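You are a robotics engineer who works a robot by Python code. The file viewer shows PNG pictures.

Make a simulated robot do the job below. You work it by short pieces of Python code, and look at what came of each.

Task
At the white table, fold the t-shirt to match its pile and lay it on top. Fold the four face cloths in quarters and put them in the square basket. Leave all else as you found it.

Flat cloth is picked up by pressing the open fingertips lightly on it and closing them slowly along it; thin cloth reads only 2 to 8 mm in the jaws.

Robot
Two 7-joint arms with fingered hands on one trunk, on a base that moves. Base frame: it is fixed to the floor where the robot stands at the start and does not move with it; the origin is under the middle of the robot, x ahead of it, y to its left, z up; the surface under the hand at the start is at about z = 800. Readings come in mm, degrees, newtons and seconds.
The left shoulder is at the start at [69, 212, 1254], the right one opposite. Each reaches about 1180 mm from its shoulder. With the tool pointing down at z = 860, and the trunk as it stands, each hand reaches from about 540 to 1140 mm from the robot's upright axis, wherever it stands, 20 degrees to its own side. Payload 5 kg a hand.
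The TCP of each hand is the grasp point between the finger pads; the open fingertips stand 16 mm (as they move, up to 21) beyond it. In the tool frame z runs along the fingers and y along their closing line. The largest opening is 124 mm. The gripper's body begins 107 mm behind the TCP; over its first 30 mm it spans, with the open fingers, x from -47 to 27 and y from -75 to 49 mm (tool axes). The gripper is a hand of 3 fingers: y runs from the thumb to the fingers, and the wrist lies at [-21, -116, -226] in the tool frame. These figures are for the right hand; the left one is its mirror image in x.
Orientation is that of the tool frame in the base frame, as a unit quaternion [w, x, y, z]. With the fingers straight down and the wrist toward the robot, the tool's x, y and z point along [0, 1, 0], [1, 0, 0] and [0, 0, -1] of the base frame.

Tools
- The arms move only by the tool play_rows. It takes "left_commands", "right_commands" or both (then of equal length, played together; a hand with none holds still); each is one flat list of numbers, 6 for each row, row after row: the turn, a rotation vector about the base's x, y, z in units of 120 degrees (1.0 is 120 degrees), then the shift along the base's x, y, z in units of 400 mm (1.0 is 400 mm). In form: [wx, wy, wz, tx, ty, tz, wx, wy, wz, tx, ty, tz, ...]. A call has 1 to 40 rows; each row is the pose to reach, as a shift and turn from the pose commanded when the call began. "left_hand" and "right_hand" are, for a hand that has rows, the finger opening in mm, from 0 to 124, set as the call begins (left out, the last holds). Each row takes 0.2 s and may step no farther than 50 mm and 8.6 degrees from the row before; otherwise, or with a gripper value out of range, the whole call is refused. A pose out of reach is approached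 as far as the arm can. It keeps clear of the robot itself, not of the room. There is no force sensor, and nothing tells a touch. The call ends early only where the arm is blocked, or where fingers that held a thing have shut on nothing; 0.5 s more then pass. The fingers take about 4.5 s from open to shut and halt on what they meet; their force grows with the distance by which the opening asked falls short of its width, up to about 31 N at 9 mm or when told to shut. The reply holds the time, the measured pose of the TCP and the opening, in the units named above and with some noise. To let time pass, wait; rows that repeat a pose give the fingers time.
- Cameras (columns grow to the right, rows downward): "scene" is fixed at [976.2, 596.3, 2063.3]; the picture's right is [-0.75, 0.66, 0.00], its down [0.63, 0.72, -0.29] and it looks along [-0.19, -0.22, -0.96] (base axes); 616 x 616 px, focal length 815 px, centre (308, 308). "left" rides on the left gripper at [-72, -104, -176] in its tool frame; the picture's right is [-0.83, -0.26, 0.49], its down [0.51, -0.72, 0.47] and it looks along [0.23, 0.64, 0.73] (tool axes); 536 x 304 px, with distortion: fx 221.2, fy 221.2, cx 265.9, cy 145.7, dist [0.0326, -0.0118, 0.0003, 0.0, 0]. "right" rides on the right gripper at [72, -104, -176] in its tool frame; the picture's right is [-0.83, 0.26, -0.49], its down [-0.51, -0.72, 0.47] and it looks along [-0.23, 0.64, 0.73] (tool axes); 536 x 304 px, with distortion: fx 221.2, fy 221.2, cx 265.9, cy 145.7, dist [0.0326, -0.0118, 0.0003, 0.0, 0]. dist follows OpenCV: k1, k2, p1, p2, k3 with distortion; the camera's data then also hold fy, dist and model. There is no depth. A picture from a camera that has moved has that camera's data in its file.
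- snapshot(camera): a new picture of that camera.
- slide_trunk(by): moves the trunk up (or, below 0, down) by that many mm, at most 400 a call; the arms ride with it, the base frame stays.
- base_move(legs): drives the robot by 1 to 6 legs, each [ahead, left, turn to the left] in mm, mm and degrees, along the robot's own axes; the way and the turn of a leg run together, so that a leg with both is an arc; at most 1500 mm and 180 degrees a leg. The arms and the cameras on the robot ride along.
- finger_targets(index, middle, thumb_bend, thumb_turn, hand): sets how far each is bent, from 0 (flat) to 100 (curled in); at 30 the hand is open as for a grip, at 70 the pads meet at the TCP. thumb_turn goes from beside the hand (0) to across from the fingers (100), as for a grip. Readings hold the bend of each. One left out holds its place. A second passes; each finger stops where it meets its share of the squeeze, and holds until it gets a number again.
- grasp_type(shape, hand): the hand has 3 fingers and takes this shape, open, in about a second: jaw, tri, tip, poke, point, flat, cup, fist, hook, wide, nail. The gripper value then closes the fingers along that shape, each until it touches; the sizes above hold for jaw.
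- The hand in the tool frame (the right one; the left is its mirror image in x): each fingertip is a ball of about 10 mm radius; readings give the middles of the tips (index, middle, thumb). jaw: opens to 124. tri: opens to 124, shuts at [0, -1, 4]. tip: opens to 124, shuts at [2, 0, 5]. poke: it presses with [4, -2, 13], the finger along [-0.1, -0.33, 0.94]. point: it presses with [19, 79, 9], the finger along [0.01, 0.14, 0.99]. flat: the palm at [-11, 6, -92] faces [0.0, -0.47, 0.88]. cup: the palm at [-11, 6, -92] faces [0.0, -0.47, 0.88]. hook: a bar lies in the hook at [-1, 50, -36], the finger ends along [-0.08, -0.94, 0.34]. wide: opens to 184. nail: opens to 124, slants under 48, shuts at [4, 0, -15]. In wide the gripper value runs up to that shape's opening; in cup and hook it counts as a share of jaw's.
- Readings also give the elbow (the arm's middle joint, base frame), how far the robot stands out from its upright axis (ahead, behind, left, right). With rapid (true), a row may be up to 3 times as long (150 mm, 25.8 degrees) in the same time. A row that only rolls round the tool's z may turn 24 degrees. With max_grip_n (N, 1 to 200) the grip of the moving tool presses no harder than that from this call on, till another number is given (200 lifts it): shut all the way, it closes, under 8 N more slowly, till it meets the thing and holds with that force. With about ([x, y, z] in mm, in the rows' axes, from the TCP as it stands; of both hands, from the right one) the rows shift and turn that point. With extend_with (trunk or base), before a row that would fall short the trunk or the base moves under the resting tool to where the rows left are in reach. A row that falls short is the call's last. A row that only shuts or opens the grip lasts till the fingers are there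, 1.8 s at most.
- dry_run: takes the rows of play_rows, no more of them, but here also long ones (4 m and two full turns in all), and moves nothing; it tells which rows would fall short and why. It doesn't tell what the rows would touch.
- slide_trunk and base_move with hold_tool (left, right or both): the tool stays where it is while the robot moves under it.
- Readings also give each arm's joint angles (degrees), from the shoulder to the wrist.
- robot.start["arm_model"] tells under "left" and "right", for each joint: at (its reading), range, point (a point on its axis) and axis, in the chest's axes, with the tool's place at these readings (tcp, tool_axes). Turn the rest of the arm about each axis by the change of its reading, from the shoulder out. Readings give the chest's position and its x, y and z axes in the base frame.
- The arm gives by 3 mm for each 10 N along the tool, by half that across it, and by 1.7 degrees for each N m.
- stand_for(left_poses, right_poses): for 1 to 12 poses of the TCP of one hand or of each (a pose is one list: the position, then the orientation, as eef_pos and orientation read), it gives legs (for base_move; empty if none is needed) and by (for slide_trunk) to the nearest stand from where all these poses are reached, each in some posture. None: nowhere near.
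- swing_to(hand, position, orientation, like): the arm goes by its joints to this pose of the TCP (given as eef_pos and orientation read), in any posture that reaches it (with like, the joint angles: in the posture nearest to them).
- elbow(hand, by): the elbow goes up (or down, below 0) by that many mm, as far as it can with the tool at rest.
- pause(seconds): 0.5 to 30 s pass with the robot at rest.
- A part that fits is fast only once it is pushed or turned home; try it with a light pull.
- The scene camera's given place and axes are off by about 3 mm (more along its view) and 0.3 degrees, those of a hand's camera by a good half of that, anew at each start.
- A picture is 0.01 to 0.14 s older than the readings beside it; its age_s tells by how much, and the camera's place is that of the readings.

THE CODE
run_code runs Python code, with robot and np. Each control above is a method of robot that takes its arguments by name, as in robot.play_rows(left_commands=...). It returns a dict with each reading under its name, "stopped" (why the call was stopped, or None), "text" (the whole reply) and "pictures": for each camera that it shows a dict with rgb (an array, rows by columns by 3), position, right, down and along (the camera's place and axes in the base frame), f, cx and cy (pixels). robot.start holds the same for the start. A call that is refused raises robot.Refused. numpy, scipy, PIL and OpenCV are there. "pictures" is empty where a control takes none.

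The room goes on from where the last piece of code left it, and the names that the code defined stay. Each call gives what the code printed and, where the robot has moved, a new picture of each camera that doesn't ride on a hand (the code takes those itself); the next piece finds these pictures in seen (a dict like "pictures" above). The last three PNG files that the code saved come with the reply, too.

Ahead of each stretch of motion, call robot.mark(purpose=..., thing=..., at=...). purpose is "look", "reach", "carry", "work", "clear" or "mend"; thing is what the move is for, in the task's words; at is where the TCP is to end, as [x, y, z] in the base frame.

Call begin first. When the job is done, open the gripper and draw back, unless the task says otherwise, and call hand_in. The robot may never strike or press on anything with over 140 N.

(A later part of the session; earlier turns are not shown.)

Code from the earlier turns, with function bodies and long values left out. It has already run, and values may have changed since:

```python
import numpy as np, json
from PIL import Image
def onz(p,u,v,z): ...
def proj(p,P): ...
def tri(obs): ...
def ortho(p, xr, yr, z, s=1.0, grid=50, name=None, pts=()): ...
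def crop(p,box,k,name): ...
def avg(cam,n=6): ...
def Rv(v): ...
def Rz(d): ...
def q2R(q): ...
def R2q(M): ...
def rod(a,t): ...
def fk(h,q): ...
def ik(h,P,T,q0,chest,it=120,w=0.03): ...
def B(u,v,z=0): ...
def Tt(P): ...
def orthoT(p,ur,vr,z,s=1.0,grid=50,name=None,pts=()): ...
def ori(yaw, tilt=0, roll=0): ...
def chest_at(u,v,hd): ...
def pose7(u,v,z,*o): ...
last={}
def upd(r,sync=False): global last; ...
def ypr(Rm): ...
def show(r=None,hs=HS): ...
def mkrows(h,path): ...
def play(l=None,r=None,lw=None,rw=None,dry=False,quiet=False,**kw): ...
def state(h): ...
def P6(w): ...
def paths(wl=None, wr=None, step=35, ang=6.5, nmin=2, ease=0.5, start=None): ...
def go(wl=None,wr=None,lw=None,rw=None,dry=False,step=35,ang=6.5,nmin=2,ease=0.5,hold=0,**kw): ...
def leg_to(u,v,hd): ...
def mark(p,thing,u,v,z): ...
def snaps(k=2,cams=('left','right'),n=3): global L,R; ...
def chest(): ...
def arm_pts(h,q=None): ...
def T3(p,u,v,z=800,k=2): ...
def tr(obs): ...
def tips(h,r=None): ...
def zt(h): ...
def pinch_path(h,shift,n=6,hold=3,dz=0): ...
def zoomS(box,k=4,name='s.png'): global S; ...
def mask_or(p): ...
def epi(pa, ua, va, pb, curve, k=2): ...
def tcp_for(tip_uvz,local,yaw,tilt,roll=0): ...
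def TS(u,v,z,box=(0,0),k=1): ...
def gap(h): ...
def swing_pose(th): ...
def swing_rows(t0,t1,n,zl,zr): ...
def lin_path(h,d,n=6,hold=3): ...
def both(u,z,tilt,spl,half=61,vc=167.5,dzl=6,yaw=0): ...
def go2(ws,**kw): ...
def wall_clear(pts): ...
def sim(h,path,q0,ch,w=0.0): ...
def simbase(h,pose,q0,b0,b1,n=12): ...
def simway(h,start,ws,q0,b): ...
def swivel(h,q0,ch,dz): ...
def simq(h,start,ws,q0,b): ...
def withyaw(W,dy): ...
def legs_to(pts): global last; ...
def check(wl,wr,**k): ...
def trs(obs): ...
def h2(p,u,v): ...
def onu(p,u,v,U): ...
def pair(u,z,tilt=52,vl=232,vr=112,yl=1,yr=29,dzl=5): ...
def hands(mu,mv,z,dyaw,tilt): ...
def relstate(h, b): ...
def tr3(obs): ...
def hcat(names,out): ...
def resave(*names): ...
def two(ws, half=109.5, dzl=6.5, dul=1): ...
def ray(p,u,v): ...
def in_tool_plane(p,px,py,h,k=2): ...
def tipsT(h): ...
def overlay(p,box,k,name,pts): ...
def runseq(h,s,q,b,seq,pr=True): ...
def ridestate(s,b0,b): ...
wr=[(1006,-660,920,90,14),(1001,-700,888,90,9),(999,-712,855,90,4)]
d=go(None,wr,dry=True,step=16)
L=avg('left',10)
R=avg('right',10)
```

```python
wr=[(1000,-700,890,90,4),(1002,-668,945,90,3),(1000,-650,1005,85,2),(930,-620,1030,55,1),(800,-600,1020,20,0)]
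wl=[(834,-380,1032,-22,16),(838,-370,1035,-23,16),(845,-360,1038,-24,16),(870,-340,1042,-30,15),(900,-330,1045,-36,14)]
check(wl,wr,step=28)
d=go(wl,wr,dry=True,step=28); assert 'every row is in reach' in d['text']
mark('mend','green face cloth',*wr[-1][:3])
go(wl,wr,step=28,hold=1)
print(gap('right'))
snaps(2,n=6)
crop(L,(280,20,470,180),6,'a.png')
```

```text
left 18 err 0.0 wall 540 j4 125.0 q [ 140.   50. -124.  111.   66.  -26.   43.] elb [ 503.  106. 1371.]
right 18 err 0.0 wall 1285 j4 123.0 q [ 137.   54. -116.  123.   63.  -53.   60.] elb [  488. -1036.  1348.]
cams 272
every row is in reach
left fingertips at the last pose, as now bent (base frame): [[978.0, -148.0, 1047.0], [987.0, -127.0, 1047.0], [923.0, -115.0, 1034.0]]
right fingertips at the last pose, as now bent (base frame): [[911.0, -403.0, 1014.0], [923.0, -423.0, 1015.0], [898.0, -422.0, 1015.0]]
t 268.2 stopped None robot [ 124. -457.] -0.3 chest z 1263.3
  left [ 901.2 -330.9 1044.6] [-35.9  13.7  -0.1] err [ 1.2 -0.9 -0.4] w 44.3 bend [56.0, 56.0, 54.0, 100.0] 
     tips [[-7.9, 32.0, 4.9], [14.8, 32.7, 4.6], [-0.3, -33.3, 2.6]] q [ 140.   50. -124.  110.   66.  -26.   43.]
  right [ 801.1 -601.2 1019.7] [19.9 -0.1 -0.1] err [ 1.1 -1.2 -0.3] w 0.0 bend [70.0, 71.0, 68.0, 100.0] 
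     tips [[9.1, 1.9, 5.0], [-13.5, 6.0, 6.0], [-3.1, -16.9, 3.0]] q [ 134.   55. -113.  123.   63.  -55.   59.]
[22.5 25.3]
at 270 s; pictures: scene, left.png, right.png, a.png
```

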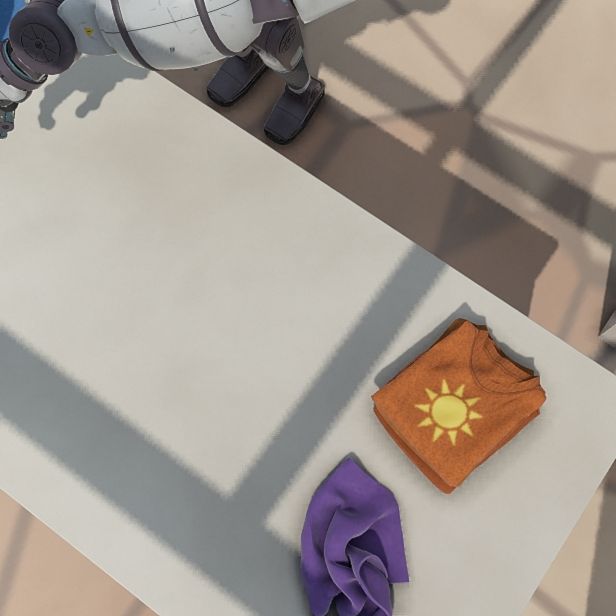

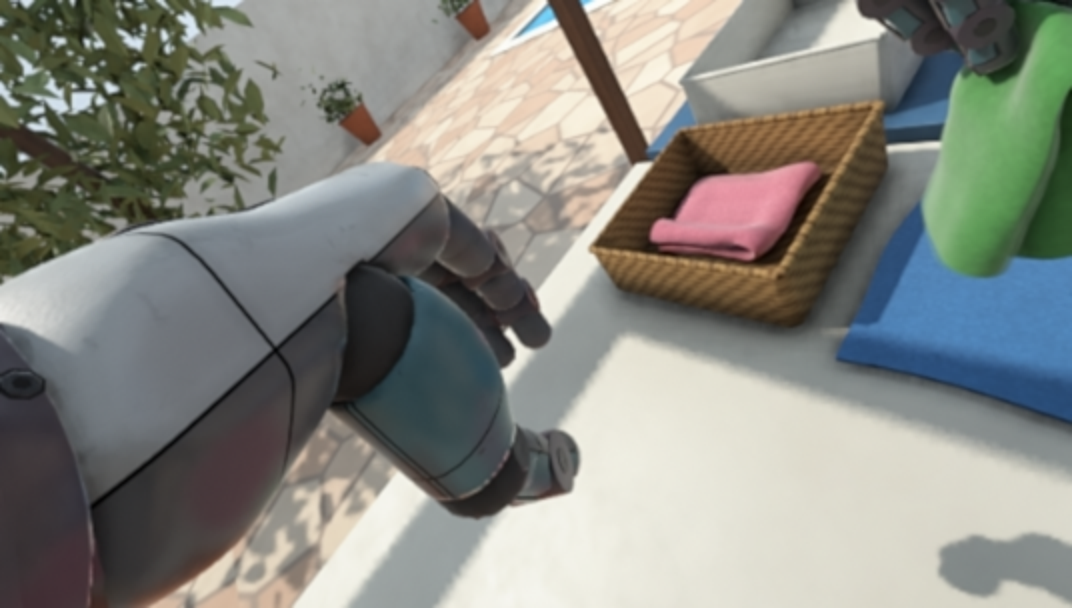

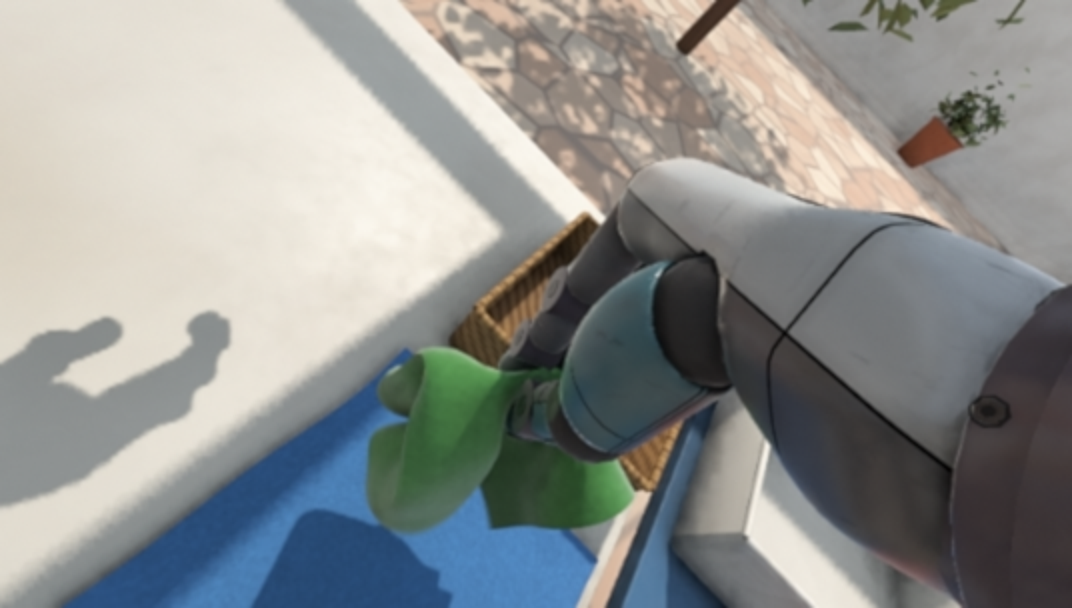

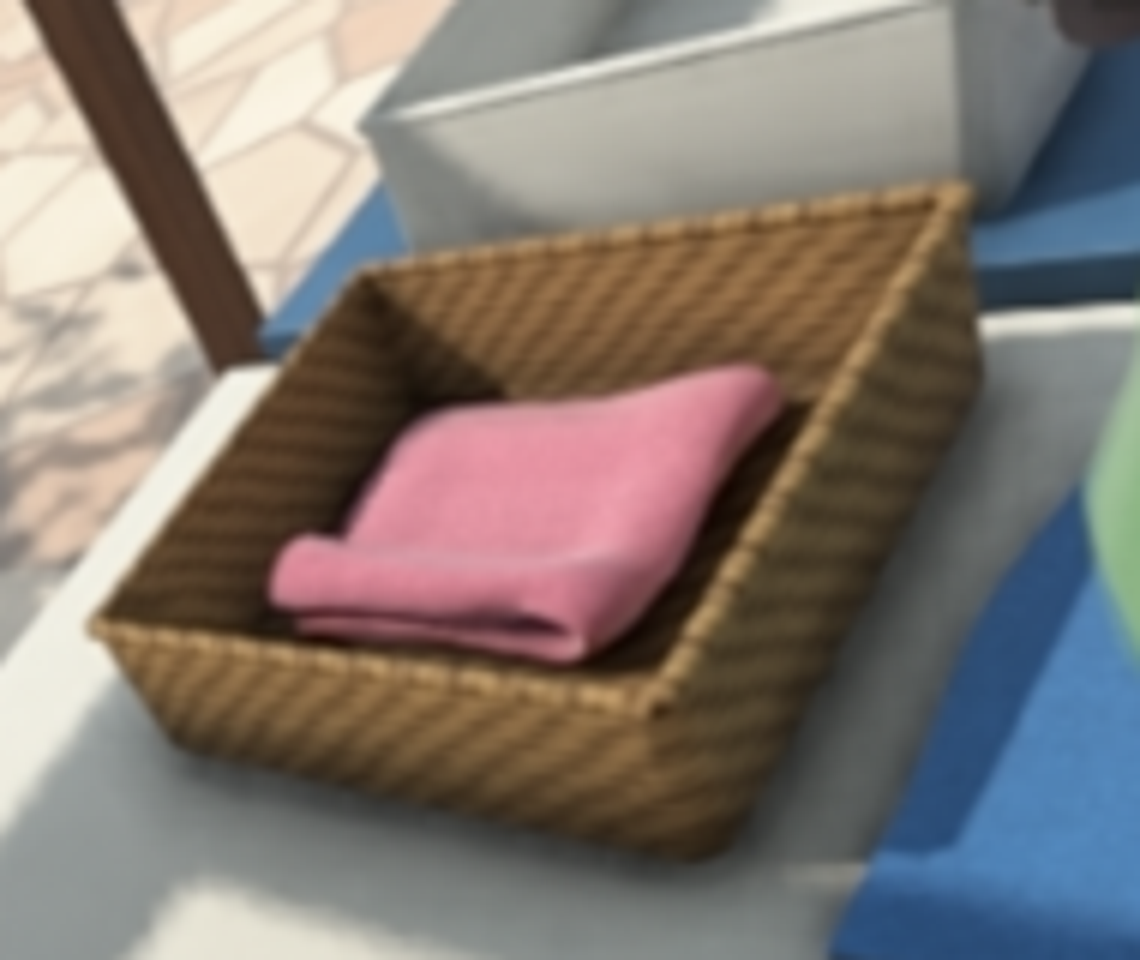

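```python
L8=L
b0=(124,-457,-0.3)
for b in [(20,-457,0),(-20,-457,0),(10,-500,0)]:
    print(b)
    s=ridestate(state('right'),b0,b)
    s,q=runseq('right',s,last['right_joint angles'],b,[[(600,-480,990,5,0),(535,-420,935,0,0)],[(560,-420,880,0,-5),(665,-420,835,0,-15)],[(670,-420,880,0,-5),(540,-420,870,0,40),(520,-420,815,0,52)],[(568,-420,812,0,52)],[(640,-440,960,0,45),(1090,-660,1000,0,42)],[(1080,-660,940,0,40),(995,-660,860,0,20)],[(990,-670,960,0,10),(738,-765,900,0,1),(738,-765,812,0,1)],[(730,-765,955,0,0)],[(860,-765,828,0,-20)]])
    s=ridestate(state('left'),b0,b)
    s,q=runseq('left',s,last['left_joint angles'],b,[[(700,-200,950,-10,5)],[(738,-549,900,0,1),(738,-549,818,0,1)],[(730,-549,960,0,0)],[(860,-549,834,0,-20)]])
```

```text
(20, -457, 0)
   right [535, -420, 935, 0, 0] [123.0, 26.0, -111.0, 137.0, 47.0, -88.0, 117.0] {'err': 0.0, 'j4': 136, 'j6': (-88, -58), 'j2': 26} [533.0, -847.0, 1297.0]
   right [665, -420, 835, 0, -15] [117.0, 26.0, -113.0, 109.0, 60.0, -68.0, 93.0] {'err': 0.0, 'j4': 133, 'j6': (-85, -67), 'j2': 25} [537.0, -845.0, 1251.0]
   right [520, -420, 815, 0, 52] [75.0, 26.0, -116.0, 126.0, -51.0, -112.0, 99.0] {'err': 0.0, 'j4': 135, 'j6': (-111, -69), 'j2': 17} [417.0, -850.0, 953.0]
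   right [568, -420, 812, 0, 52] [78.0, 27.0, -113.0, 122.0, -47.0, -107.0, 102.0] {'err': 0.0, 'j4': 124, 'j6': (-109, -107), 'j2': 26} [428.0, -857.0, 969.0]
   right [1090, -660, 1000, 0, 42] [104.0, 36.0, -90.0, 74.0, -2.0, -37.0, 91.0] {'err': 0.0, 'j4': 134, 'j6': (-106, -37), 'j2': 28} [489.0, -921.0, 1167.0]
   right [995, -660, 860, 0, 20] [105.0, 39.0, -100.0, 80.0, 24.0, -41.0, 79.0] {'err': 0.0, 'j4': 79, 'j6': (-41, -36), 'j2': 35} [477.0, -940.0, 1171.0]
   right [738, -765, 812, 0, 1] [109.0, 63.0, -109.0, 111.0, 38.0, -49.0, 72.0] {'err': 0.0, 'j4': 114, 'j6': (-54, -41), 'j2': 39} [334.0, -1078.0, 1211.0]
   right [730, -765, 955, 0, 0] [121.0, 67.0, -106.0, 117.0, 54.0, -58.0, 62.0] {'err': 0.0, 'j4': 117, 'j6': (-58, -50), 'j2': 64} [307.0, -1095.0, 1264.0]
   right [860, -765, 828, 0, -20] [113.0, 44.0, -107.0, 77.0, 82.0, -57.0, 37.0] {'err': 0.0, 'j4': 112, 'j6': (-57, -55), 'j2': 44} [456.0, -977.0, 1225.0]
   left [700, -200, 950, -10, 5] [135.0, 65.0, -125.0, 124.0, 45.0, -48.0, 70.0] {'err': 0.0, 'j4': 124, 'j6': (-48, -29), 'j2': 53} [317.0, 177.0, 1310.0]
   left [738, -549, 818, 0, 1] [116.0, 17.0, -117.0, 102.0, 43.0, -67.0, 104.0] {'err': 0.0, 'j4': 124, 'j6': (-70, -50), 'j2': 16} [559.0, -136.0, 1241.0]
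   left [730, -549, 960, 0, 0] [127.0, 20.0, -111.0, 108.0, 56.0, -72.0, 99.0] {'err': 0.0, 'j4': 108, 'j6': (-72, -68), 'j2': 17} [547.0, -114.0, 1329.0]
   left [860, -549, 834, 0, -20] [114.0, 10.0, -109.0, 67.0, 80.0, -62.0, 63.0] {'err': 0.0, 'j4': 103, 'j6': (-69, -62), 'j2': 9} [568.0, -197.0, 1225.0]
(-20, -457, 0)
   right [535, -420, 935, 0, 0] [124.0, 27.0, -112.0, 132.0, 47.0, -84.0, 112.0] {'err': 0.0, 'j4': 131, 'j6': (-84, -58), 'j2': 27} [489.0, -856.0, 1301.0]
   right [665, -420, 835, 0, -15] [117.0, 25.0, -113.0, 103.0, 62.0, -66.0, 89.0] {'err': 0.0, 'j4': 129, 'j6': (-81, -65), 'j2': 24} [500.0, -836.0, 1251.0]
   right [520, -420, 815, 0, 52] [83.0, 25.0, -119.0, 123.0, -44.0, -112.0, 105.0] {'err': 0.0, 'j4': 131, 'j6': (-111, -66), 'j2': 16} [415.0, -840.0, 993.0]
   right [568, -420, 812, 0, 52] [85.0, 26.0, -117.0, 119.0, -40.0, -107.0, 107.0] {'err': 0.0, 'j4': 121, 'j6': (-109, -106), 'j2': 25} [422.0, -846.0, 1008.0]
   right [1090, -660, 1000, 0, 42] [108.0, 31.0, -97.0, 64.0, -1.0, -32.0, 97.0] {'err': 0.0, 'j4': 129, 'j6': (-106, -32), 'j2': 26} [473.0, -886.0, 1191.0]
   right [995, -660, 860, 0, 20] [110.0, 34.0, -109.0, 71.0, 28.0, -35.0, 83.0] {'err': 0.0, 'j4': 71, 'j6': (-34, -31), 'j2': 30} [465.0, -903.0, 1202.0]
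   right [738, -765, 812, 0, 1] [119.0, 57.0, -121.0, 105.0, 41.0, -43.0, 76.0] {'err': 0.0, 'j4': 108, 'j6': (-47, -35), 'j2': 33} [336.0, -1053.0, 1249.0]
   right [730, -765, 955, 0, 0] [133.0, 62.0, -120.0, 111.0, 57.0, -51.0, 64.0] {'err': 0.0, 'j4': 111, 'j6': (-51, -44), 'j2': 58} [301.0, -1072.0, 1310.0]
   right [860, -765, 828, 0, -20] [118.0, 38.0, -119.0, 67.0, 93.0, -51.0, 31.0] {'err': 0.0, 'j4': 105, 'j6': (-50, -47), 'j2': 37} [449.0, -935.0, 1253.0]
   left [700, -200, 950, -10, 5] [135.0, 61.0, -125.0, 118.0, 48.0, -45.0, 68.0] {'err': 0.0, 'j4': 118, 'j6': (-45, -29), 'j2': 52} [301.0, 162.0, 1317.0]
   left [738, -549, 818, 0, 1] [117.0, 16.0, -117.0, 96.0, 45.0, -64.0, 101.0] {'err': 0.0, 'j4': 118, 'j6': (-66, -48), 'j2': 15} [521.0, -145.0, 1243.0]
   left [730, -549, 960, 0, 0] [127.0, 19.0, -112.0, 102.0, 57.0, -69.0, 95.0] {'err': 0.0, 'j4': 102, 'j6': (-68, -64), 'j2': 16} [509.0, -122.0, 1331.0]
   left [860, -549, 834, 0, -20] [113.0, 6.0, -109.0, 57.0, 84.0, -62.0, 56.0] {'err': 0.0, 'j4': 96, 'j6': (-66, -61), 'j2': 5} [529.0, -228.0, 1216.0]
(10, -500, 0)
   right [535, -420, 935, 0, 0] [123.0, 20.0, -110.0, 132.0, 49.0, -88.0, 117.0] {'err': 0.0, 'j4': 131, 'j6': (-88, -57), 'j2': 20} [539.0, -845.0, 1299.0]
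   right [665, -420, 835, 0, -15] [117.0, 21.0, -112.0, 105.0, 61.0, -69.0, 94.0] {'err': 0.0, 'j4': 129, 'j6': (-85, -68), 'j2': 20} [541.0, -847.0, 1246.0]
   right [520, -420, 815, 0, 52] [119.0, -6.0, -144.0, 125.0, 12.0, -112.0, 150.0] {'err': 55.3, 'j4': 130, 'j6': (-112, -69), 'j2': -13} [556.0, -642.0, 1247.0]
   right [568, -420, 812, 0, 52] [82.0, 20.0, -116.0, 119.0, -41.0, -111.0, 104.0] {'err': 64.1, 'j4': 122, 'j6': (-112, -111), 'j2': 20} [455.0, -844.0, 985.0]
   right [1090, -660, 1000, 0, 42] [106.0, 32.0, -94.0, 71.0, -1.0, -39.0, 94.0] {'err': 0.0, 'j4': 129, 'j6': (-110, -39), 'j2': 20} [499.0, -933.0, 1178.0]
   right [995, -660, 860, 0, 20] [106.0, 34.0, -102.0, 78.0, 24.0, -43.0, 82.0] {'err': 0.0, 'j4': 77, 'j6': (-42, -38), 'j2': 31} [489.0, -951.0, 1177.0]
   right [738, -765, 812, 0, 1] [110.0, 58.0, -111.0, 110.0, 37.0, -51.0, 77.0] {'err': 0.0, 'j4': 114, 'j6': (-56, -43), 'j2': 34} [359.0, -1098.0, 1213.0]
   right [730, -765, 955, 0, 0] [123.0, 62.0, -108.0, 117.0, 53.0, -60.0, 67.0] {'err': 0.0, 'j4': 116, 'j6': (-59, -52), 'j2': 59} [334.0, -1117.0, 1273.0]
   right [860, -765, 828, 0, -20] [114.0, 40.0, -109.0, 76.0, 82.0, -56.0, 40.0] {'err': 0.0, 'j4': 111, 'j6': (-58, -55), 'j2': 40} [466.0, -994.0, 1228.0]
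   left [700, -200, 950, -10, 5] [137.0, 68.0, -127.0, 121.0, 49.0, -44.0, 63.0] {'err': 0.0, 'j4': 121, 'j6': (-44, -28), 'j2': 52} [281.0, 147.0, 1308.0]
   left [738, -549, 818, 0, 1] [117.0, 21.0, -118.0, 104.0, 42.0, -65.0, 103.0] {'err': 0.0, 'j4': 122, 'j6': (-67, -47), 'j2': 21} [539.0, -143.0, 1248.0]
   left [730, -549, 960, 0, 0] [128.0, 24.0, -113.0, 110.0, 55.0, -69.0, 97.0] {'err': 0.0, 'j4': 109, 'j6': (-69, -65), 'j2': 21} [524.0, -121.0, 1337.0]
   left [860, -549, 834, 0, -20] [115.0, 13.0, -111.0, 68.0, 82.0, -60.0, 61.0] {'err': 0.0, 'j4': 104, 'j6': (-66, -60), 'j2': 12} [555.0, -212.0, 1234.0]
at 270 s; pictures: none, as the robot has not moved
```

```python
for b in [(10,-500,0),(-10,-500,0),(10,-530,0)]:
    print(b)
    s=ridestate(state('right'),b0,b)
    s,q=runseq('right',s,last['right_joint angles'],b,[[(600,-500,990,5,0),(520,-425,915,0,-3)],[(560,-425,868,0,-12),(652,-425,835,0,-27)],[(670,-425,900,0,-20),(760,-740,980,10,0)],[(738,-765,900,0,1),(738,-765,812,0,1)],[(730,-765,955,0,0)],[(860,-765,828,0,-20)]])
    s=ridestate(state('left'),b0,b)
    s,q=runseq('left',s,last['left_joint angles'],b,[[(640,-220,980,-25,15)],[(540,-300,900,-8,35),(505,-425,815,0,52)],[(562,-425,815,0,52)],[(600,-435,960,0,45),(1090,-660,1000,0,42)],[(1080,-660,940,0,40),(995,-660,865,0,20)],[(990,-660,960,0,10),(738,-549,900,0,1),(738,-549,818,0,1)],[(730,-549,960,0,0)],[(860,-549,834,0,-20)]])
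```

```text
(10, -500, 0)
   right [520, -425, 915, 0, -3] [121.0, 21.0, -111.0, 132.0, 49.0, -87.0, 118.0] {'err': 0.0, 'j4': 132, 'j6': (-87, -58), 'j2': 20} [539.0, -849.0, 1284.0]
   right [652, -425, 835, 0, -27] [116.0, 21.0, -110.0, 100.0, 76.0, -69.0, 83.0] {'err': 0.0, 'j4': 127, 'j6': (-81, -68), 'j2': 20} [540.0, -848.0, 1239.0]
   right [760, -740, 980, 10, 0] [130.0, 58.0, -114.0, 112.0, 62.0, -51.0, 56.0] {'err': 0.0, 'j4': 114, 'j6': (-71, -51), 'j2': 21} [357.0, -1098.0, 1309.0]
   right [738, -765, 812, 0, 1] [116.0, 57.0, -118.0, 110.0, 37.0, -49.0, 80.0] {'err': 0.0, 'j4': 114, 'j6': (-53, -49), 'j2': 56} [368.0, -1093.0, 1235.0]
   right [730, -765, 955, 0, 0] [129.0, 61.0, -115.0, 117.0, 53.0, -57.0, 70.0] {'err': 0.0, 'j4': 116, 'j6': (-56, -50), 'j2': 58} [338.0, -1112.0, 1297.0]
   right [860, -765, 828, 0, -20] [118.0, 39.0, -116.0, 76.0, 86.0, -53.0, 40.0] {'err': 0.0, 'j4': 111, 'j6': (-55, -52), 'j2': 39} [472.0, -987.0, 1250.0]
   left [640, -220, 980, -25, 15] [139.0, 80.0, -127.0, 131.0, 45.0, -33.0, 50.0] {'err': 0.0, 'j4': 130, 'j6': (-33, -27), 'j2': 53} [196.0, 179.0, 1278.0]
   left [505, -425, 815, 0, 52] [71.0, 43.0, -114.0, 132.0, -58.0, -103.0, 102.0] {'err': 35.5, 'j4': 141, 'j6': (-102, -35), 'j2': 42} [337.0, 15.0, 982.0]
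   left [562, -425, 815, 0, 52] [75.0, 43.0, -111.0, 128.0, -52.0, -98.0, 104.0] {'err': 0.0, 'j4': 129, 'j6': (-100, -97), 'j2': 43} [354.0, 16.0, 999.0]
   left [1090, -660, 1000, 0, 42] [102.0, -0.0, -86.0, 50.0, -3.0, -50.0, 88.0] {'err': 3.4, 'j4': 141, 'j6': (-98, -50), 'j2': 0} [547.0, -323.0, 1143.0]
   left [995, -660, 865, 0, 20] [97.0, 3.0, -85.0, 59.0, 17.0, -58.0, 76.0] {'err': 0.0, 'j4': 58, 'j6': (-57, -48), 'j2': 0} [535.0, -296.0, 1099.0]
   left [738, -549, 818, 0, 1] [90.0, 26.0, -85.0, 104.0, 29.0, -81.0, 80.0] {'err': 0.0, 'j4': 107, 'j6': (-86, -59), 'j2': 2} [483.0, -106.0, 1062.0]
   left [730, -549, 960, 0, 0] [98.0, 27.0, -78.0, 110.0, 40.0, -91.0, 77.0] {'err': 0.0, 'j4': 109, 'j6': (-91, -83), 'j2': 26} [506.0, -102.0, 1128.0]
   left [860, -549, 834, 0, -20] [96.0, 14.0, -78.0, 68.0, 56.0, -79.0, 53.0] {'err': 0.0, 'j4': 104, 'j6': (-88, -79), 'j2': 14} [529.0, -202.0, 1102.0]
(-10, -500, 0)
   right [520, -425, 915, 0, -3] [122.0, 22.0, -111.0, 130.0, 50.0, -85.0, 115.0] {'err': 0.0, 'j4': 130, 'j6': (-85, -58), 'j2': 21} [517.0, -854.0, 1286.0]
   right [652, -425, 835, 0, -27] [116.0, 20.0, -110.0, 97.0, 77.0, -68.0, 81.0] {'err': 0.0, 'j4': 124, 'j6': (-80, -68), 'j2': 20} [522.0, -843.0, 1238.0]
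   right [760, -740, 980, 10, 0] [130.0, 56.0, -114.0, 109.0, 63.0, -50.0, 55.0] {'err': 0.0, 'j4': 111, 'j6': (-70, -50), 'j2': 20} [349.0, -1089.0, 1309.0]
   right [738, -765, 812, 0, 1] [115.0, 55.0, -117.0, 107.0, 39.0, -48.0, 79.0] {'err': 0.0, 'j4': 111, 'j6': (-52, -47), 'j2': 55} [359.0, -1085.0, 1234.0]
   right [730, -765, 955, 0, 0] [129.0, 59.0, -115.0, 114.0, 55.0, -56.0, 69.0] {'err': 0.0, 'j4': 113, 'j6': (-55, -49), 'j2': 56} [329.0, -1105.0, 1298.0]
   right [860, -765, 828, 0, -20] [117.0, 37.0, -115.0, 71.0, 88.0, -53.0, 38.0] {'err': 0.0, 'j4': 108, 'j6': (-54, -51), 'j2': 37} [462.0, -973.0, 1245.0]
   left [640, -220, 980, -25, 15] [138.0, 77.0, -127.0, 128.0, 46.0, -32.0, 50.0] {'err': 0.0, 'j4': 128, 'j6': (-31, -26), 'j2': 53} [193.0, 174.0, 1284.0]
   left [505, -425, 815, 0, 52] [77.0, 42.0, -117.0, 130.0, -54.0, -104.0, 105.0] {'err': 22.5, 'j4': 141, 'j6': (-104, -35), 'j2': 41} [345.0, 8.0, 1002.0]
   left [562, -425, 815, 0, 52] [80.0, 42.0, -114.0, 126.0, -49.0, -99.0, 107.0] {'err': 0.0, 'j4': 128, 'j6': (-101, -98), 'j2': 41} [360.0, 8.0, 1020.0]
   left [1090, -660, 1000, 0, 42] [105.0, -3.0, -91.0, 43.0, -1.0, -46.0, 91.0] {'err': 0.0, 'j4': 139, 'j6': (-98, -46), 'j2': -2} [528.0, -346.0, 1159.0]
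   left [995, -660, 865, 0, 20] [99.0, 1.0, -89.0, 53.0, 20.0, -54.0, 77.0] {'err': 0.0, 'j4': 53, 'j6': (-54, -44), 'j2': -3} [520.0, -312.0, 1117.0]
   left [738, -549, 818, 0, 1] [94.0, 26.0, -89.0, 101.0, 31.0, -78.0, 81.0] {'err': 0.0, 'j4': 104, 'j6': (-83, -55), 'j2': 0} [476.0, -111.0, 1088.0]
   left [730, -549, 960, 0, 0] [103.0, 27.0, -83.0, 107.0, 43.0, -87.0, 78.0] {'err': 0.0, 'j4': 106, 'j6': (-87, -79), 'j2': 26} [494.0, -102.0, 1157.0]
   left [860, -549, 834, 0, -20] [99.0, 13.0, -82.0, 63.0, 60.0, -76.0, 52.0] {'err': 0.0, 'j4': 101, 'j6': (-84, -75), 'j2': 12} [517.0, -214.0, 1123.0]
(10, -530, 0)
   right [520, -425, 915, 0, -3] [121.0, 17.0, -110.0, 130.0, 51.0, -88.0, 119.0] {'err': 0.0, 'j4': 130, 'j6': (-87, -57), 'j2': 16} [548.0, -846.0, 1284.0]
   right [652, -425, 835, 0, -27] [115.0, 18.0, -109.0, 97.0, 76.0, -70.0, 84.0] {'err': 0.0, 'j4': 124, 'j6': (-82, -69), 'j2': 17} [547.0, -852.0, 1233.0]
   right [760, -740, 980, 10, 0] [130.0, 55.0, -113.0, 112.0, 60.0, -53.0, 60.0] {'err': 0.0, 'j4': 113, 'j6': (-71, -52), 'j2': 18} [376.0, -1113.0, 1311.0]
   right [738, -765, 812, 0, 1] [115.0, 54.0, -117.0, 111.0, 36.0, -51.0, 83.0] {'err': 0.0, 'j4': 115, 'j6': (-55, -51), 'j2': 54} [387.0, -1109.0, 1233.0]
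   right [730, -765, 955, 0, 0] [128.0, 58.0, -115.0, 117.0, 53.0, -59.0, 73.0] {'err': 0.0, 'j4': 117, 'j6': (-58, -52), 'j2': 55} [358.0, -1128.0, 1299.0]
   right [860, -765, 828, 0, -20] [117.0, 37.0, -115.0, 76.0, 85.0, -54.0, 43.0] {'err': 0.0, 'j4': 112, 'j6': (-56, -53), 'j2': 37} [481.0, -1004.0, 1248.0]
   left [640, -220, 980, -25, 15] [141.0, 83.0, -130.0, 129.0, 50.0, -31.0, 42.0] {'err': 0.0, 'j4': 129, 'j6': (-31, -26), 'j2': 53} [171.0, 155.0, 1271.0]
   left [505, -425, 815, 0, 52] [78.0, 45.0, -121.0, 133.0, -57.0, -105.0, 107.0] {'err': 30.5, 'j4': 141, 'j6': (-104, -32), 'j2': 44} [353.0, 0.0, 1017.0]
   left [562, -425, 815, 0, 52] [81.0, 45.0, -118.0, 129.0, -51.0, -100.0, 110.0] {'err': 0.0, 'j4': 130, 'j6': (-102, -99), 'j2': 45} [368.0, 1.0, 1035.0]
   left [1090, -660, 1000, 0, 42] [105.0, 4.0, -92.0, 54.0, -0.0, -50.0, 92.0] {'err': 12.1, 'j4': 141, 'j6': (-99, -50), 'j2': 3} [552.0, -321.0, 1161.0]
   left [995, -660, 865, 0, 20] [100.0, 7.0, -92.0, 62.0, 21.0, -57.0, 80.0] {'err': 0.0, 'j4': 62, 'j6': (-56, -49), 'j2': 2} [543.0, -295.0, 1123.0]
   left [738, -549, 818, 0, 1] [96.0, 30.0, -92.0, 105.0, 32.0, -77.0, 84.0] {'err': 0.0, 'j4': 109, 'j6': (-81, -57), 'j2': 6} [489.0, -109.0, 1107.0]
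   left [730, -549, 960, 0, 0] [105.0, 31.0, -86.0, 112.0, 44.0, -85.0, 81.0] {'err': 0.0, 'j4': 111, 'j6': (-85, -78), 'j2': 30} [502.0, -99.0, 1177.0]
   left [860, -549, 834, 0, -20] [101.0, 18.0, -86.0, 70.0, 63.0, -74.0, 55.0] {'err': 0.0, 'j4': 106, 'j6': (-83, -74), 'j2': 18} [532.0, -202.0, 1135.0]
at 270 s; pictures: none, as the robot has not moved
```

```python
b=(-35,-520,0)
mark('mend','green face cloth',*relstate('right',b)[:3])
upd(robot.base_move(legs=[leg_to(*b)]),True); show()
def body_pts(h,P,Rm):
    sg=1 if h=='right' else -1
    loc=[(0,0,0,25),(0,30,-45,35),(0,-30,-60,30),(-5*sg,0,-110,55),(-12*sg,-60,-165,45),(-21*sg,-116,-226,70),(72*sg,-104,-176,30)]
    return [(P+Rm@np.array(x[:3],float),x[3]) for x in loc]
def clear2(l,r):
    n=max(len(l),len(r)); l=l+[l[-1]]*(n-len(l)); r=r+[r[-1]]*(n-len(r))
    return round(min(np.linalg.norm(a-b)-ra-rb for (Pl,Rl),(Pr,Rr) in zip(l,r) for a,ra in body_pts('left',Pl,Rl) for b,rb in body_pts('right',Pr,Rr)))
wr=[(570,-540,1000,8,0),(515,-440,950,2,0),(512,-425,905,0,-4)]
wl=[(700,-270,1000,-30,16),(665,-205,925,-22,24),(650,-190,890,-20,28)]
check(wl,wr); print(clear2(*paths(wl,wr))); d=go(wl,wr,dry=True)
```

```text
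t 271.9 stopped None robot [ -28. -517.] 0.2 chest z 1263.2
  left [ 743.1 -391.9 1044.6] [-35.7  13.8   0. ] err [0. 0. 0.] w 44.3 bend [56.0, 56.0, 54.0, 100.0] 
     tips [[-7.9, 32.0, 4.9], [14.8, 32.7, 4.6], [-0.3, -33.3, 2.6]] q [ 140.   50. -124.  111.   66.  -26.   43.]
  right [ 644.1 -662.6 1019.1] [20.1  0.2  0.1] err [0. 0. 0.] w 0.0 bend [70.0, 71.0, 68.0, 100.0] 
     tips [[9.1, 1.9, 5.0], [-13.5, 6.0, 6.0], [-3.1, -16.9, 3.0]] q [ 134.   55. -113.  123.   62.  -54.   59.]
left 10 err 0.0 wall 425 j4 121.0 q [ 104.   80. -107.  120.   -8.  -22.   91.] elb [ 152.  158. 1220.]
right 10 err 0.0 wall 1079 j4 132.0 q [ 120.   19. -111.  126.   51.  -84.  114.] elb [ 501. -857. 1278.]
cams 184
124
every row is in reach
left fingertips at the last pose, as now bent (base frame): [[706.0, -57.0, 901.0], [709.0, -34.0, 901.0], [649.0, -41.0, 872.0]]
right fingertips at the last pose, as now bent (base frame): [[592.0, -295.0, 900.0], [601.0, -316.0, 898.0], [576.0, -311.0, 902.0]]
at 272 s; pictures: scene
```

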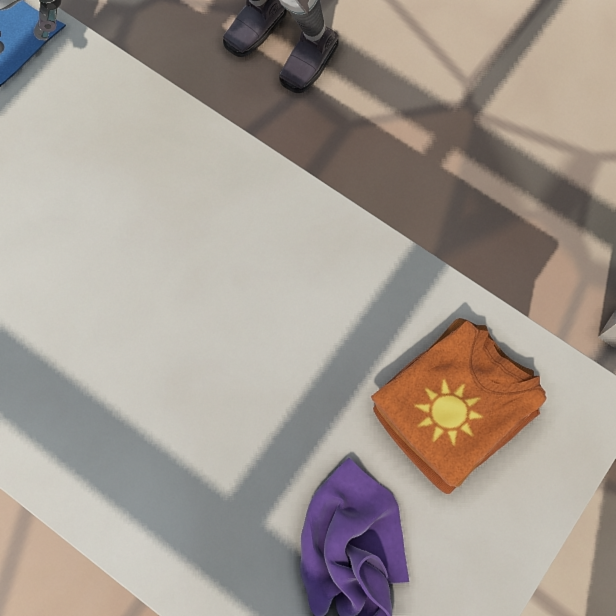

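```python
wl=[(700,-275,990,-28,16),(640,-225,900,-18,28),(575,-230,860,-15,38)]
check(wl,wr); print(clear2(*paths(wl,wr))); d=go(wl,wr,dry=True)
bb=(-28,-517,0.2)
s,q=runseq('left',state('left'),last['left_joint angles'],bb,[wl,[(520,-300,815,-8,48),(505,-425,790,-5,52)],[(562,-425,815,-5,52)],[(640,-445,900,-5,50),(900,-560,1000,-5,48),(1085,-660,990,-5,48)],[(1085,-660,945,-5,48)],[(1000,-660,865,-5,20)]])
```

```text
left 11 err 0.0 wall 424 j4 130.0 q [  90.   80. -107.  130.  -43.  -43.  116.] elb [ 136.  159. 1194.]
right 11 err 0.0 wall 1079 j4 132.0 q [ 120.   19. -111.  126.   51.  -84.  114.] elb [ 501. -857. 1278.]
cams 179
119
every row is in reach
left fingertips at the last pose, as now bent (base frame): [[640.0, -110.0, 876.0], [641.0, -87.0, 876.0], [588.0, -99.0, 837.0]]
right fingertips at the last pose, as now bent (base frame): [[592.0, -295.0, 900.0], [601.0, -316.0, 898.0], [576.0, -311.0, 902.0]]
   left [575, -230, 860, -15, 38] [90.0, 80.0, -108.0, 130.0, -43.0, -43.0, 115.0] {'err': 0.0, 'j4': 130, 'j6': (-43, -26), 'j2': 52} [141.0, 163.0, 1193.0]
   left [505, -425, 790, -5, 52] [71.0, 48.0, -110.0, 127.0, -59.0, -90.0, 108.0] {'err': 0.0, 'j4': 131, 'j6': (-89, -52), 'j2': 47} [278.0, 30.0, 1000.0]
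   left [562, -425, 815, -5, 52] [76.0, 48.0, -107.0, 126.0, -52.0, -86.0, 107.0] {'err': 0.0, 'j4': 126, 'j6': (-87, -85), 'j2': 47} [299.0, 31.0, 1023.0]
   left [1085, -660, 990, -5, 48] [102.0, -0.0, -90.0, 43.0, -14.0, -39.0, 100.0] {'err': 0.0, 'j4': 128, 'j6': (-84, -39), 'j2': 0} [507.0, -341.0, 1138.0]
   left [1085, -660, 945, -5, 48] [99.0, -3.0, -91.0, 38.0, -20.0, -37.0, 105.0] {'err': 0.0, 'j4': 40, 'j6': (-38, -36), 'j2': -2} [499.0, -359.0, 1116.0]
   left [1000, -660, 865, -5, 20] [100.0, 2.0, -90.0, 50.0, 24.0, -46.0, 71.0] {'err': 0.0, 'j4': 49, 'j6': (-45, -38), 'j2': -1} [504.0, -321.0, 1124.0]
at 273 s; pictures: scene
```

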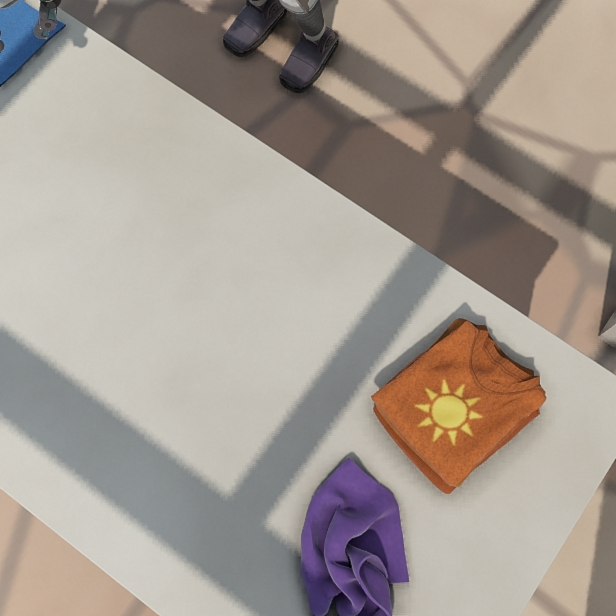

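```python
wr=[(570,-540,1000,8,0),(515,-440,950,2,0),(512,-425,905,0,-4)]
mark('mend','green face cloth',648,-425,836)
go(wl,wr,step=32)
print(gap('right'))
R=avg('right',2); Image.fromarray(R['rgb']).resize((1072,608),Image.BICUBIC).save('a.png')
if last['stopped'] is None and gap('right').min()>20:
    wr2=[(540,-425,872,0,-10),(595,-425,848,0,-20),(648,-425,836,0,-27)]
    go(None,wr2,step=18,hold=1)
    print(gap('right'))
snaps(2); S=avg('scene',4)
```

```text
t 276.8 stopped None robot [ -28. -517.] 0.2 chest z 1262.2
  left [ 575.9 -230.8  859.6] [-15.4  37.9   0.2] err [ 0.9 -0.8 -0.4] w 44.3 bend [56.0, 56.0, 54.0, 100.0] 
     tips [[-8.8, 31.2, 5.5], [14.8, 32.7, 4.6], [-0.3, -33.3, 2.6]] q [  87.   80. -104.  130.  -42.  -42.  115.]
  right [ 512.7 -425.3  904.6] [ 0.1 -3.9  0.3] err [ 0.7 -0.3 -0.4] w 0.0 bend [70.0, 70.0, 68.0, 100.0] 
     tips [[9.1, 1.9, 5.0], [-13.5, 6.0, 6.0], [-4.2, -16.8, 3.8]] q [ 120.   20. -110.  126.   50.  -84.  114.]
[23.  24.7]
t 279.5 stopped None robot [ -28. -517.] 0.2 chest z 1263.0
  right [ 648.4 -425.4  836.4] [  0.2 -27.    0.2] err [ 0.4 -0.4  0.4] w 0.0 bend [71.0, 71.0, 68.0, 100.0] 
     tips [[8.9, 1.0, 4.3], [-13.2, 5.1, 5.0], [-4.2, -16.8, 3.8]] q [ 114.   18. -107.   92.   77.  -70.   78.]
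[22.1 23.7]
at 280 s; pictures: scene, a.png, left.png, right.png
```

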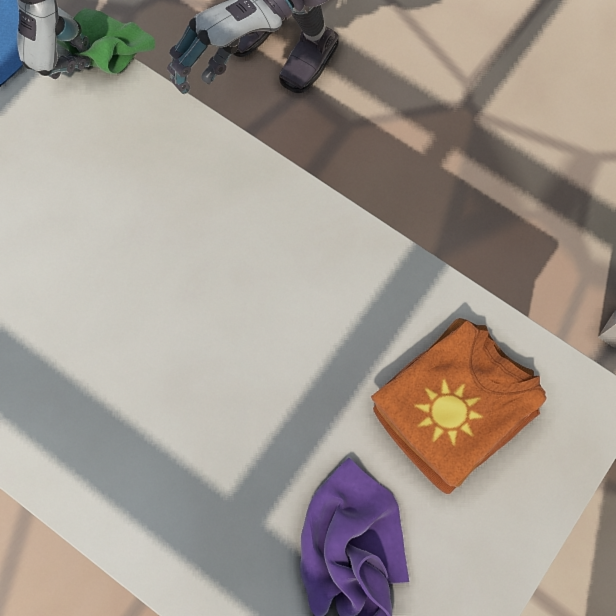

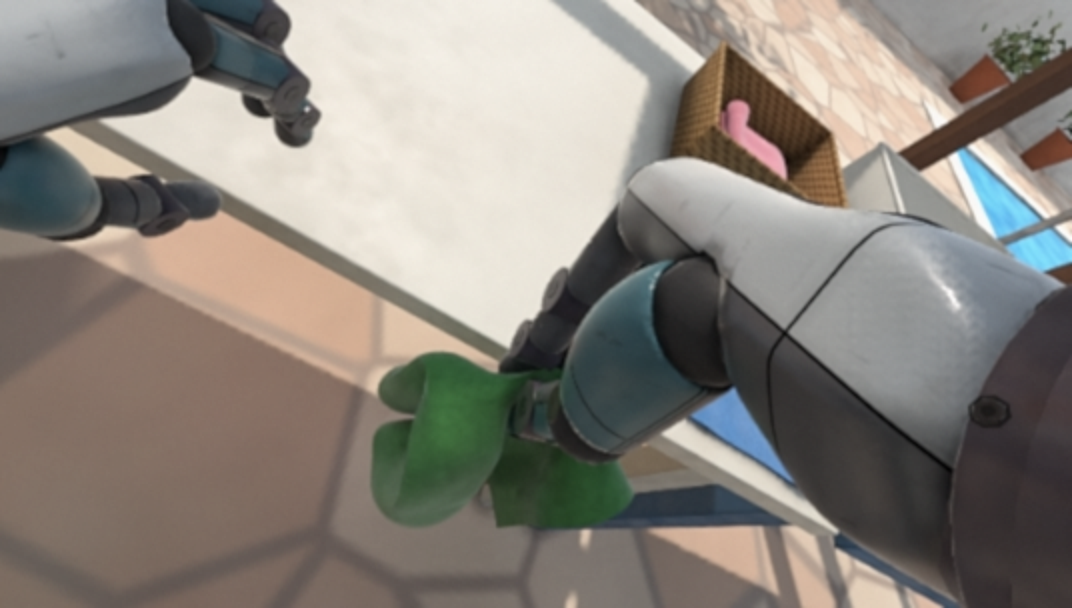

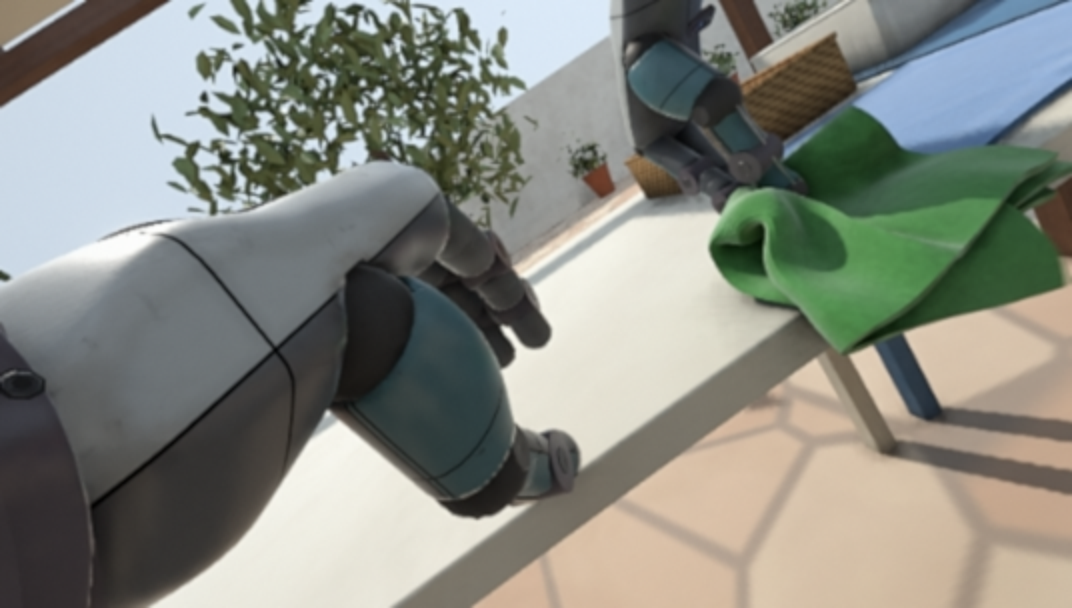

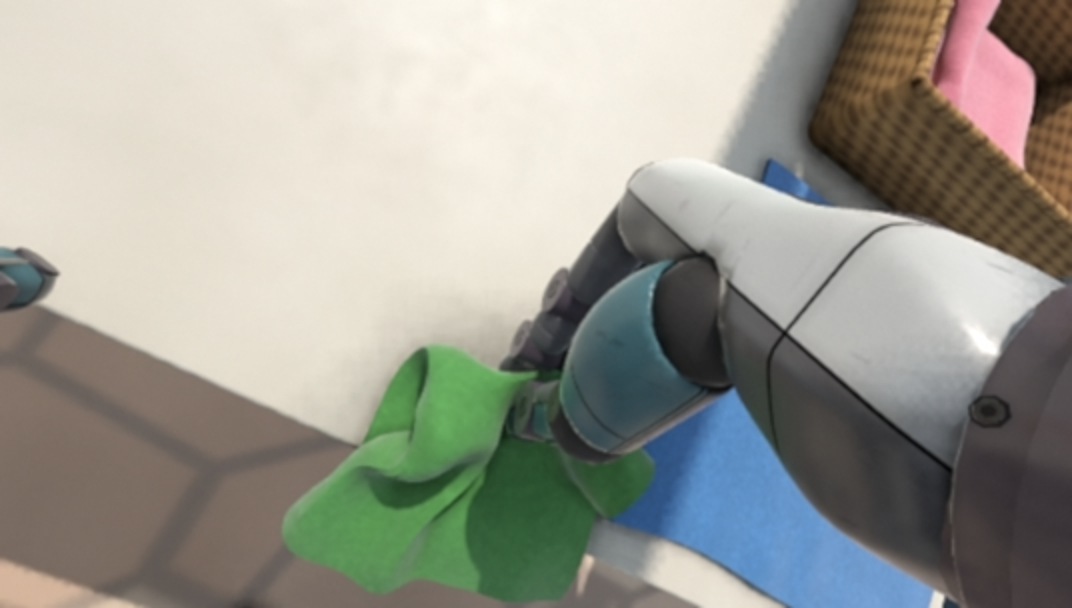

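```python
L=avg('left',8);R=avg('right',8);S=avg('scene',8)
crop(L,(330,35,536,200),5,'a.png')
orthoT(R,(480,720),(-560,-300),815,4,50,'b.png')
orthoT(S,(480,720),(-560,-300),815,4,50,'c.png')
```

```text
at 280 s; pictures: a.png, b.png, c.png
```

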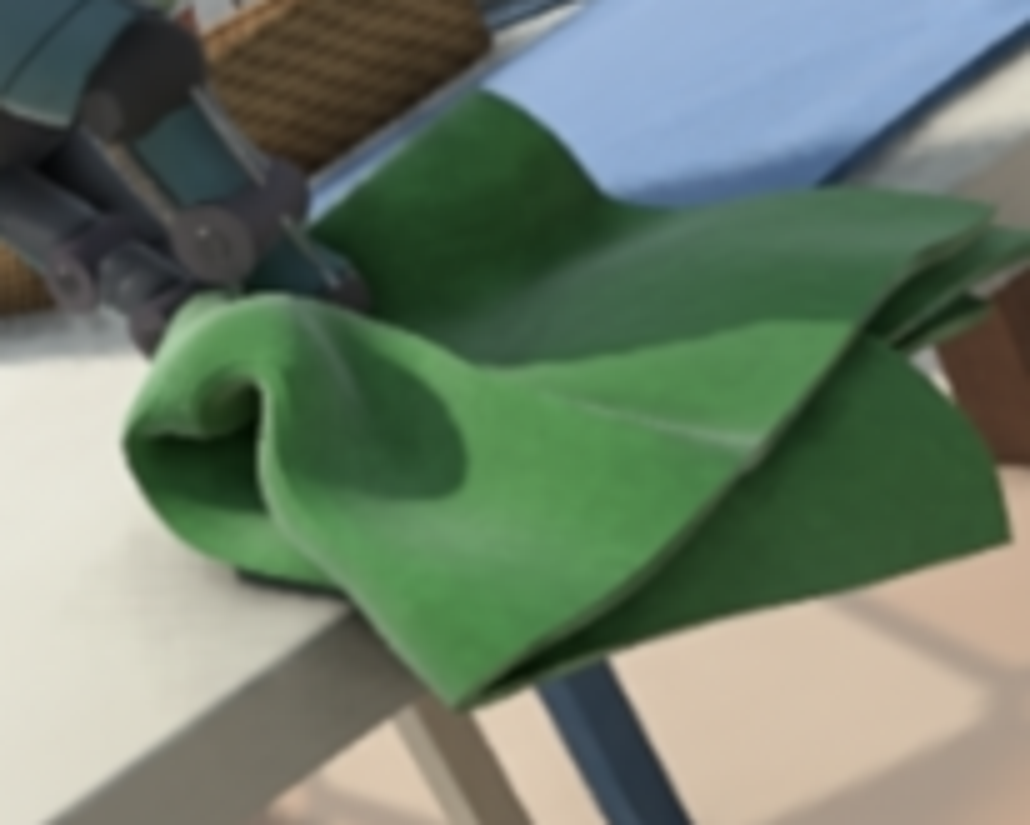

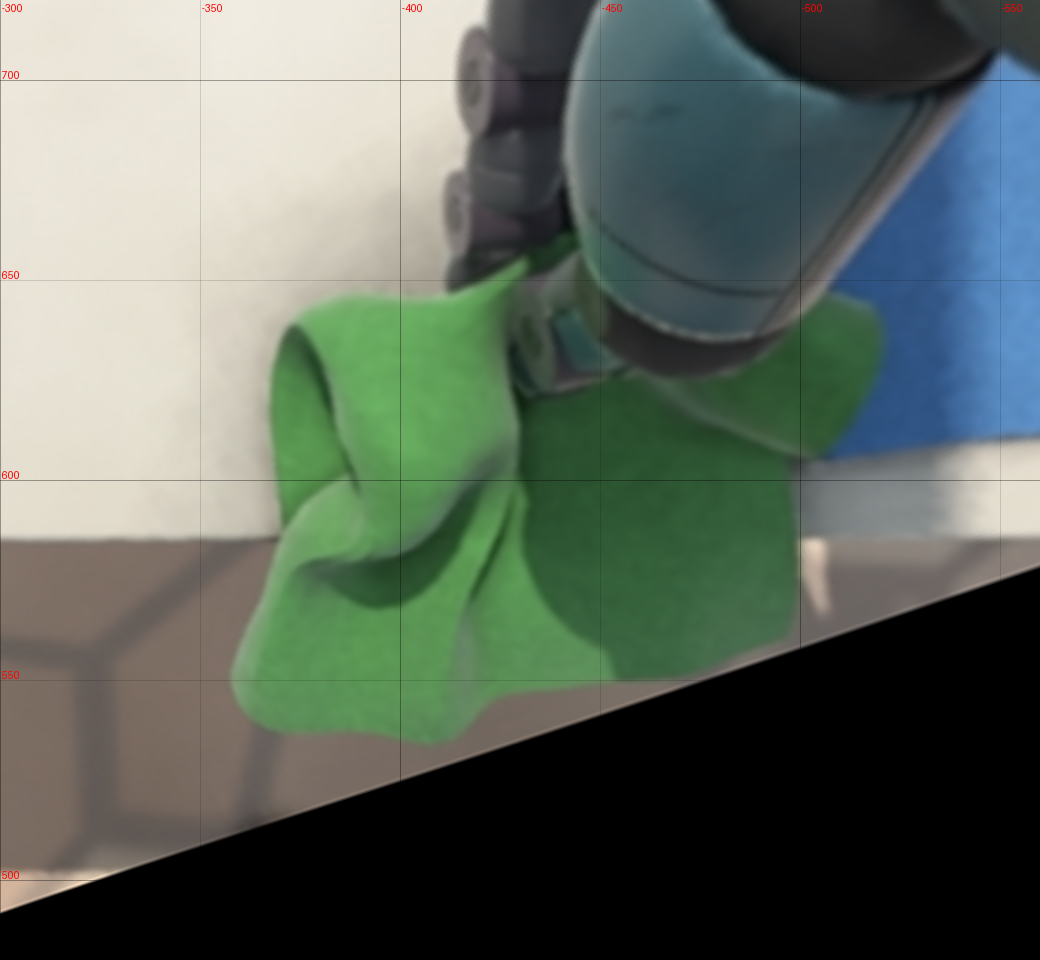

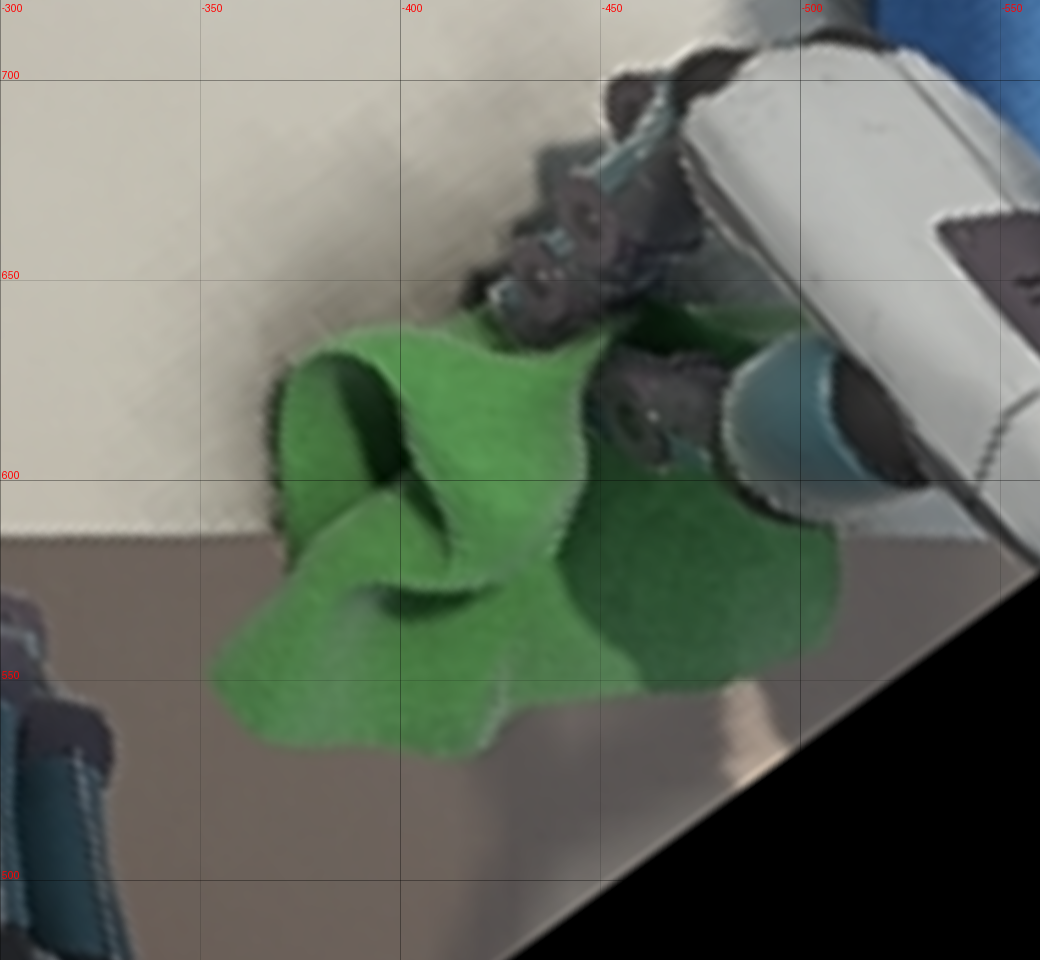

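```python
mark('mend','green face cloth',700,-420,832)
go(None,[(700,-420,831,0,-30)],step=16)
r0=lin_path('right',[6,0,4],3,1)
st=state('right'); st[0]+=6; st[2]+=4
_,r1=paths(None,[(722,-420,850,0,-27),(735,-440,900,3,-18),(730,-480,935,6,-10)],start={'right':st},step=28)
mark('clear','green face cloth',730,-480,935)
play(None,r0+r1,rw=30)
snaps(2,n=6); S=avg('scene',8)
orthoT(S,(540,780),(-560,-300),815,4,50,'c.png')
```

```text
t 281.2 stopped None robot [ -28. -517.] 0.2 chest z 1264.0
  right [ 700.4 -421.4  831.3] [  0.  -30.3  -0.1] err [ 0.4 -1.4  0.3] w 0.0 bend [71.0, 71.0, 68.0, 100.0] 
     tips [[8.9, 1.0, 4.3], [-13.2, 5.1, 5.0], [-4.2, -16.8, 3.8]] q [ 112.   14. -105.   80.   82.  -71.   68.]
t 283.7 stopped None robot [ -28. -517.] 0.2 chest z 1263.8
  right [ 730.8 -480.3  935.1] [ 6.1 -9.9  0.2] err [ 0.8 -0.3  0.1] w 32.1 bend [60.0, 60.0, 60.0, 100.0] 
     tips [[7.4, 25.6, 5.7], [-15.9, 24.8, 5.4], [-1.0, -25.5, 3.3]] q [ 122.   25. -107.   97.   66.  -65.   74.]
at 284 s; pictures: scene, left.png, right.png, c.png
```

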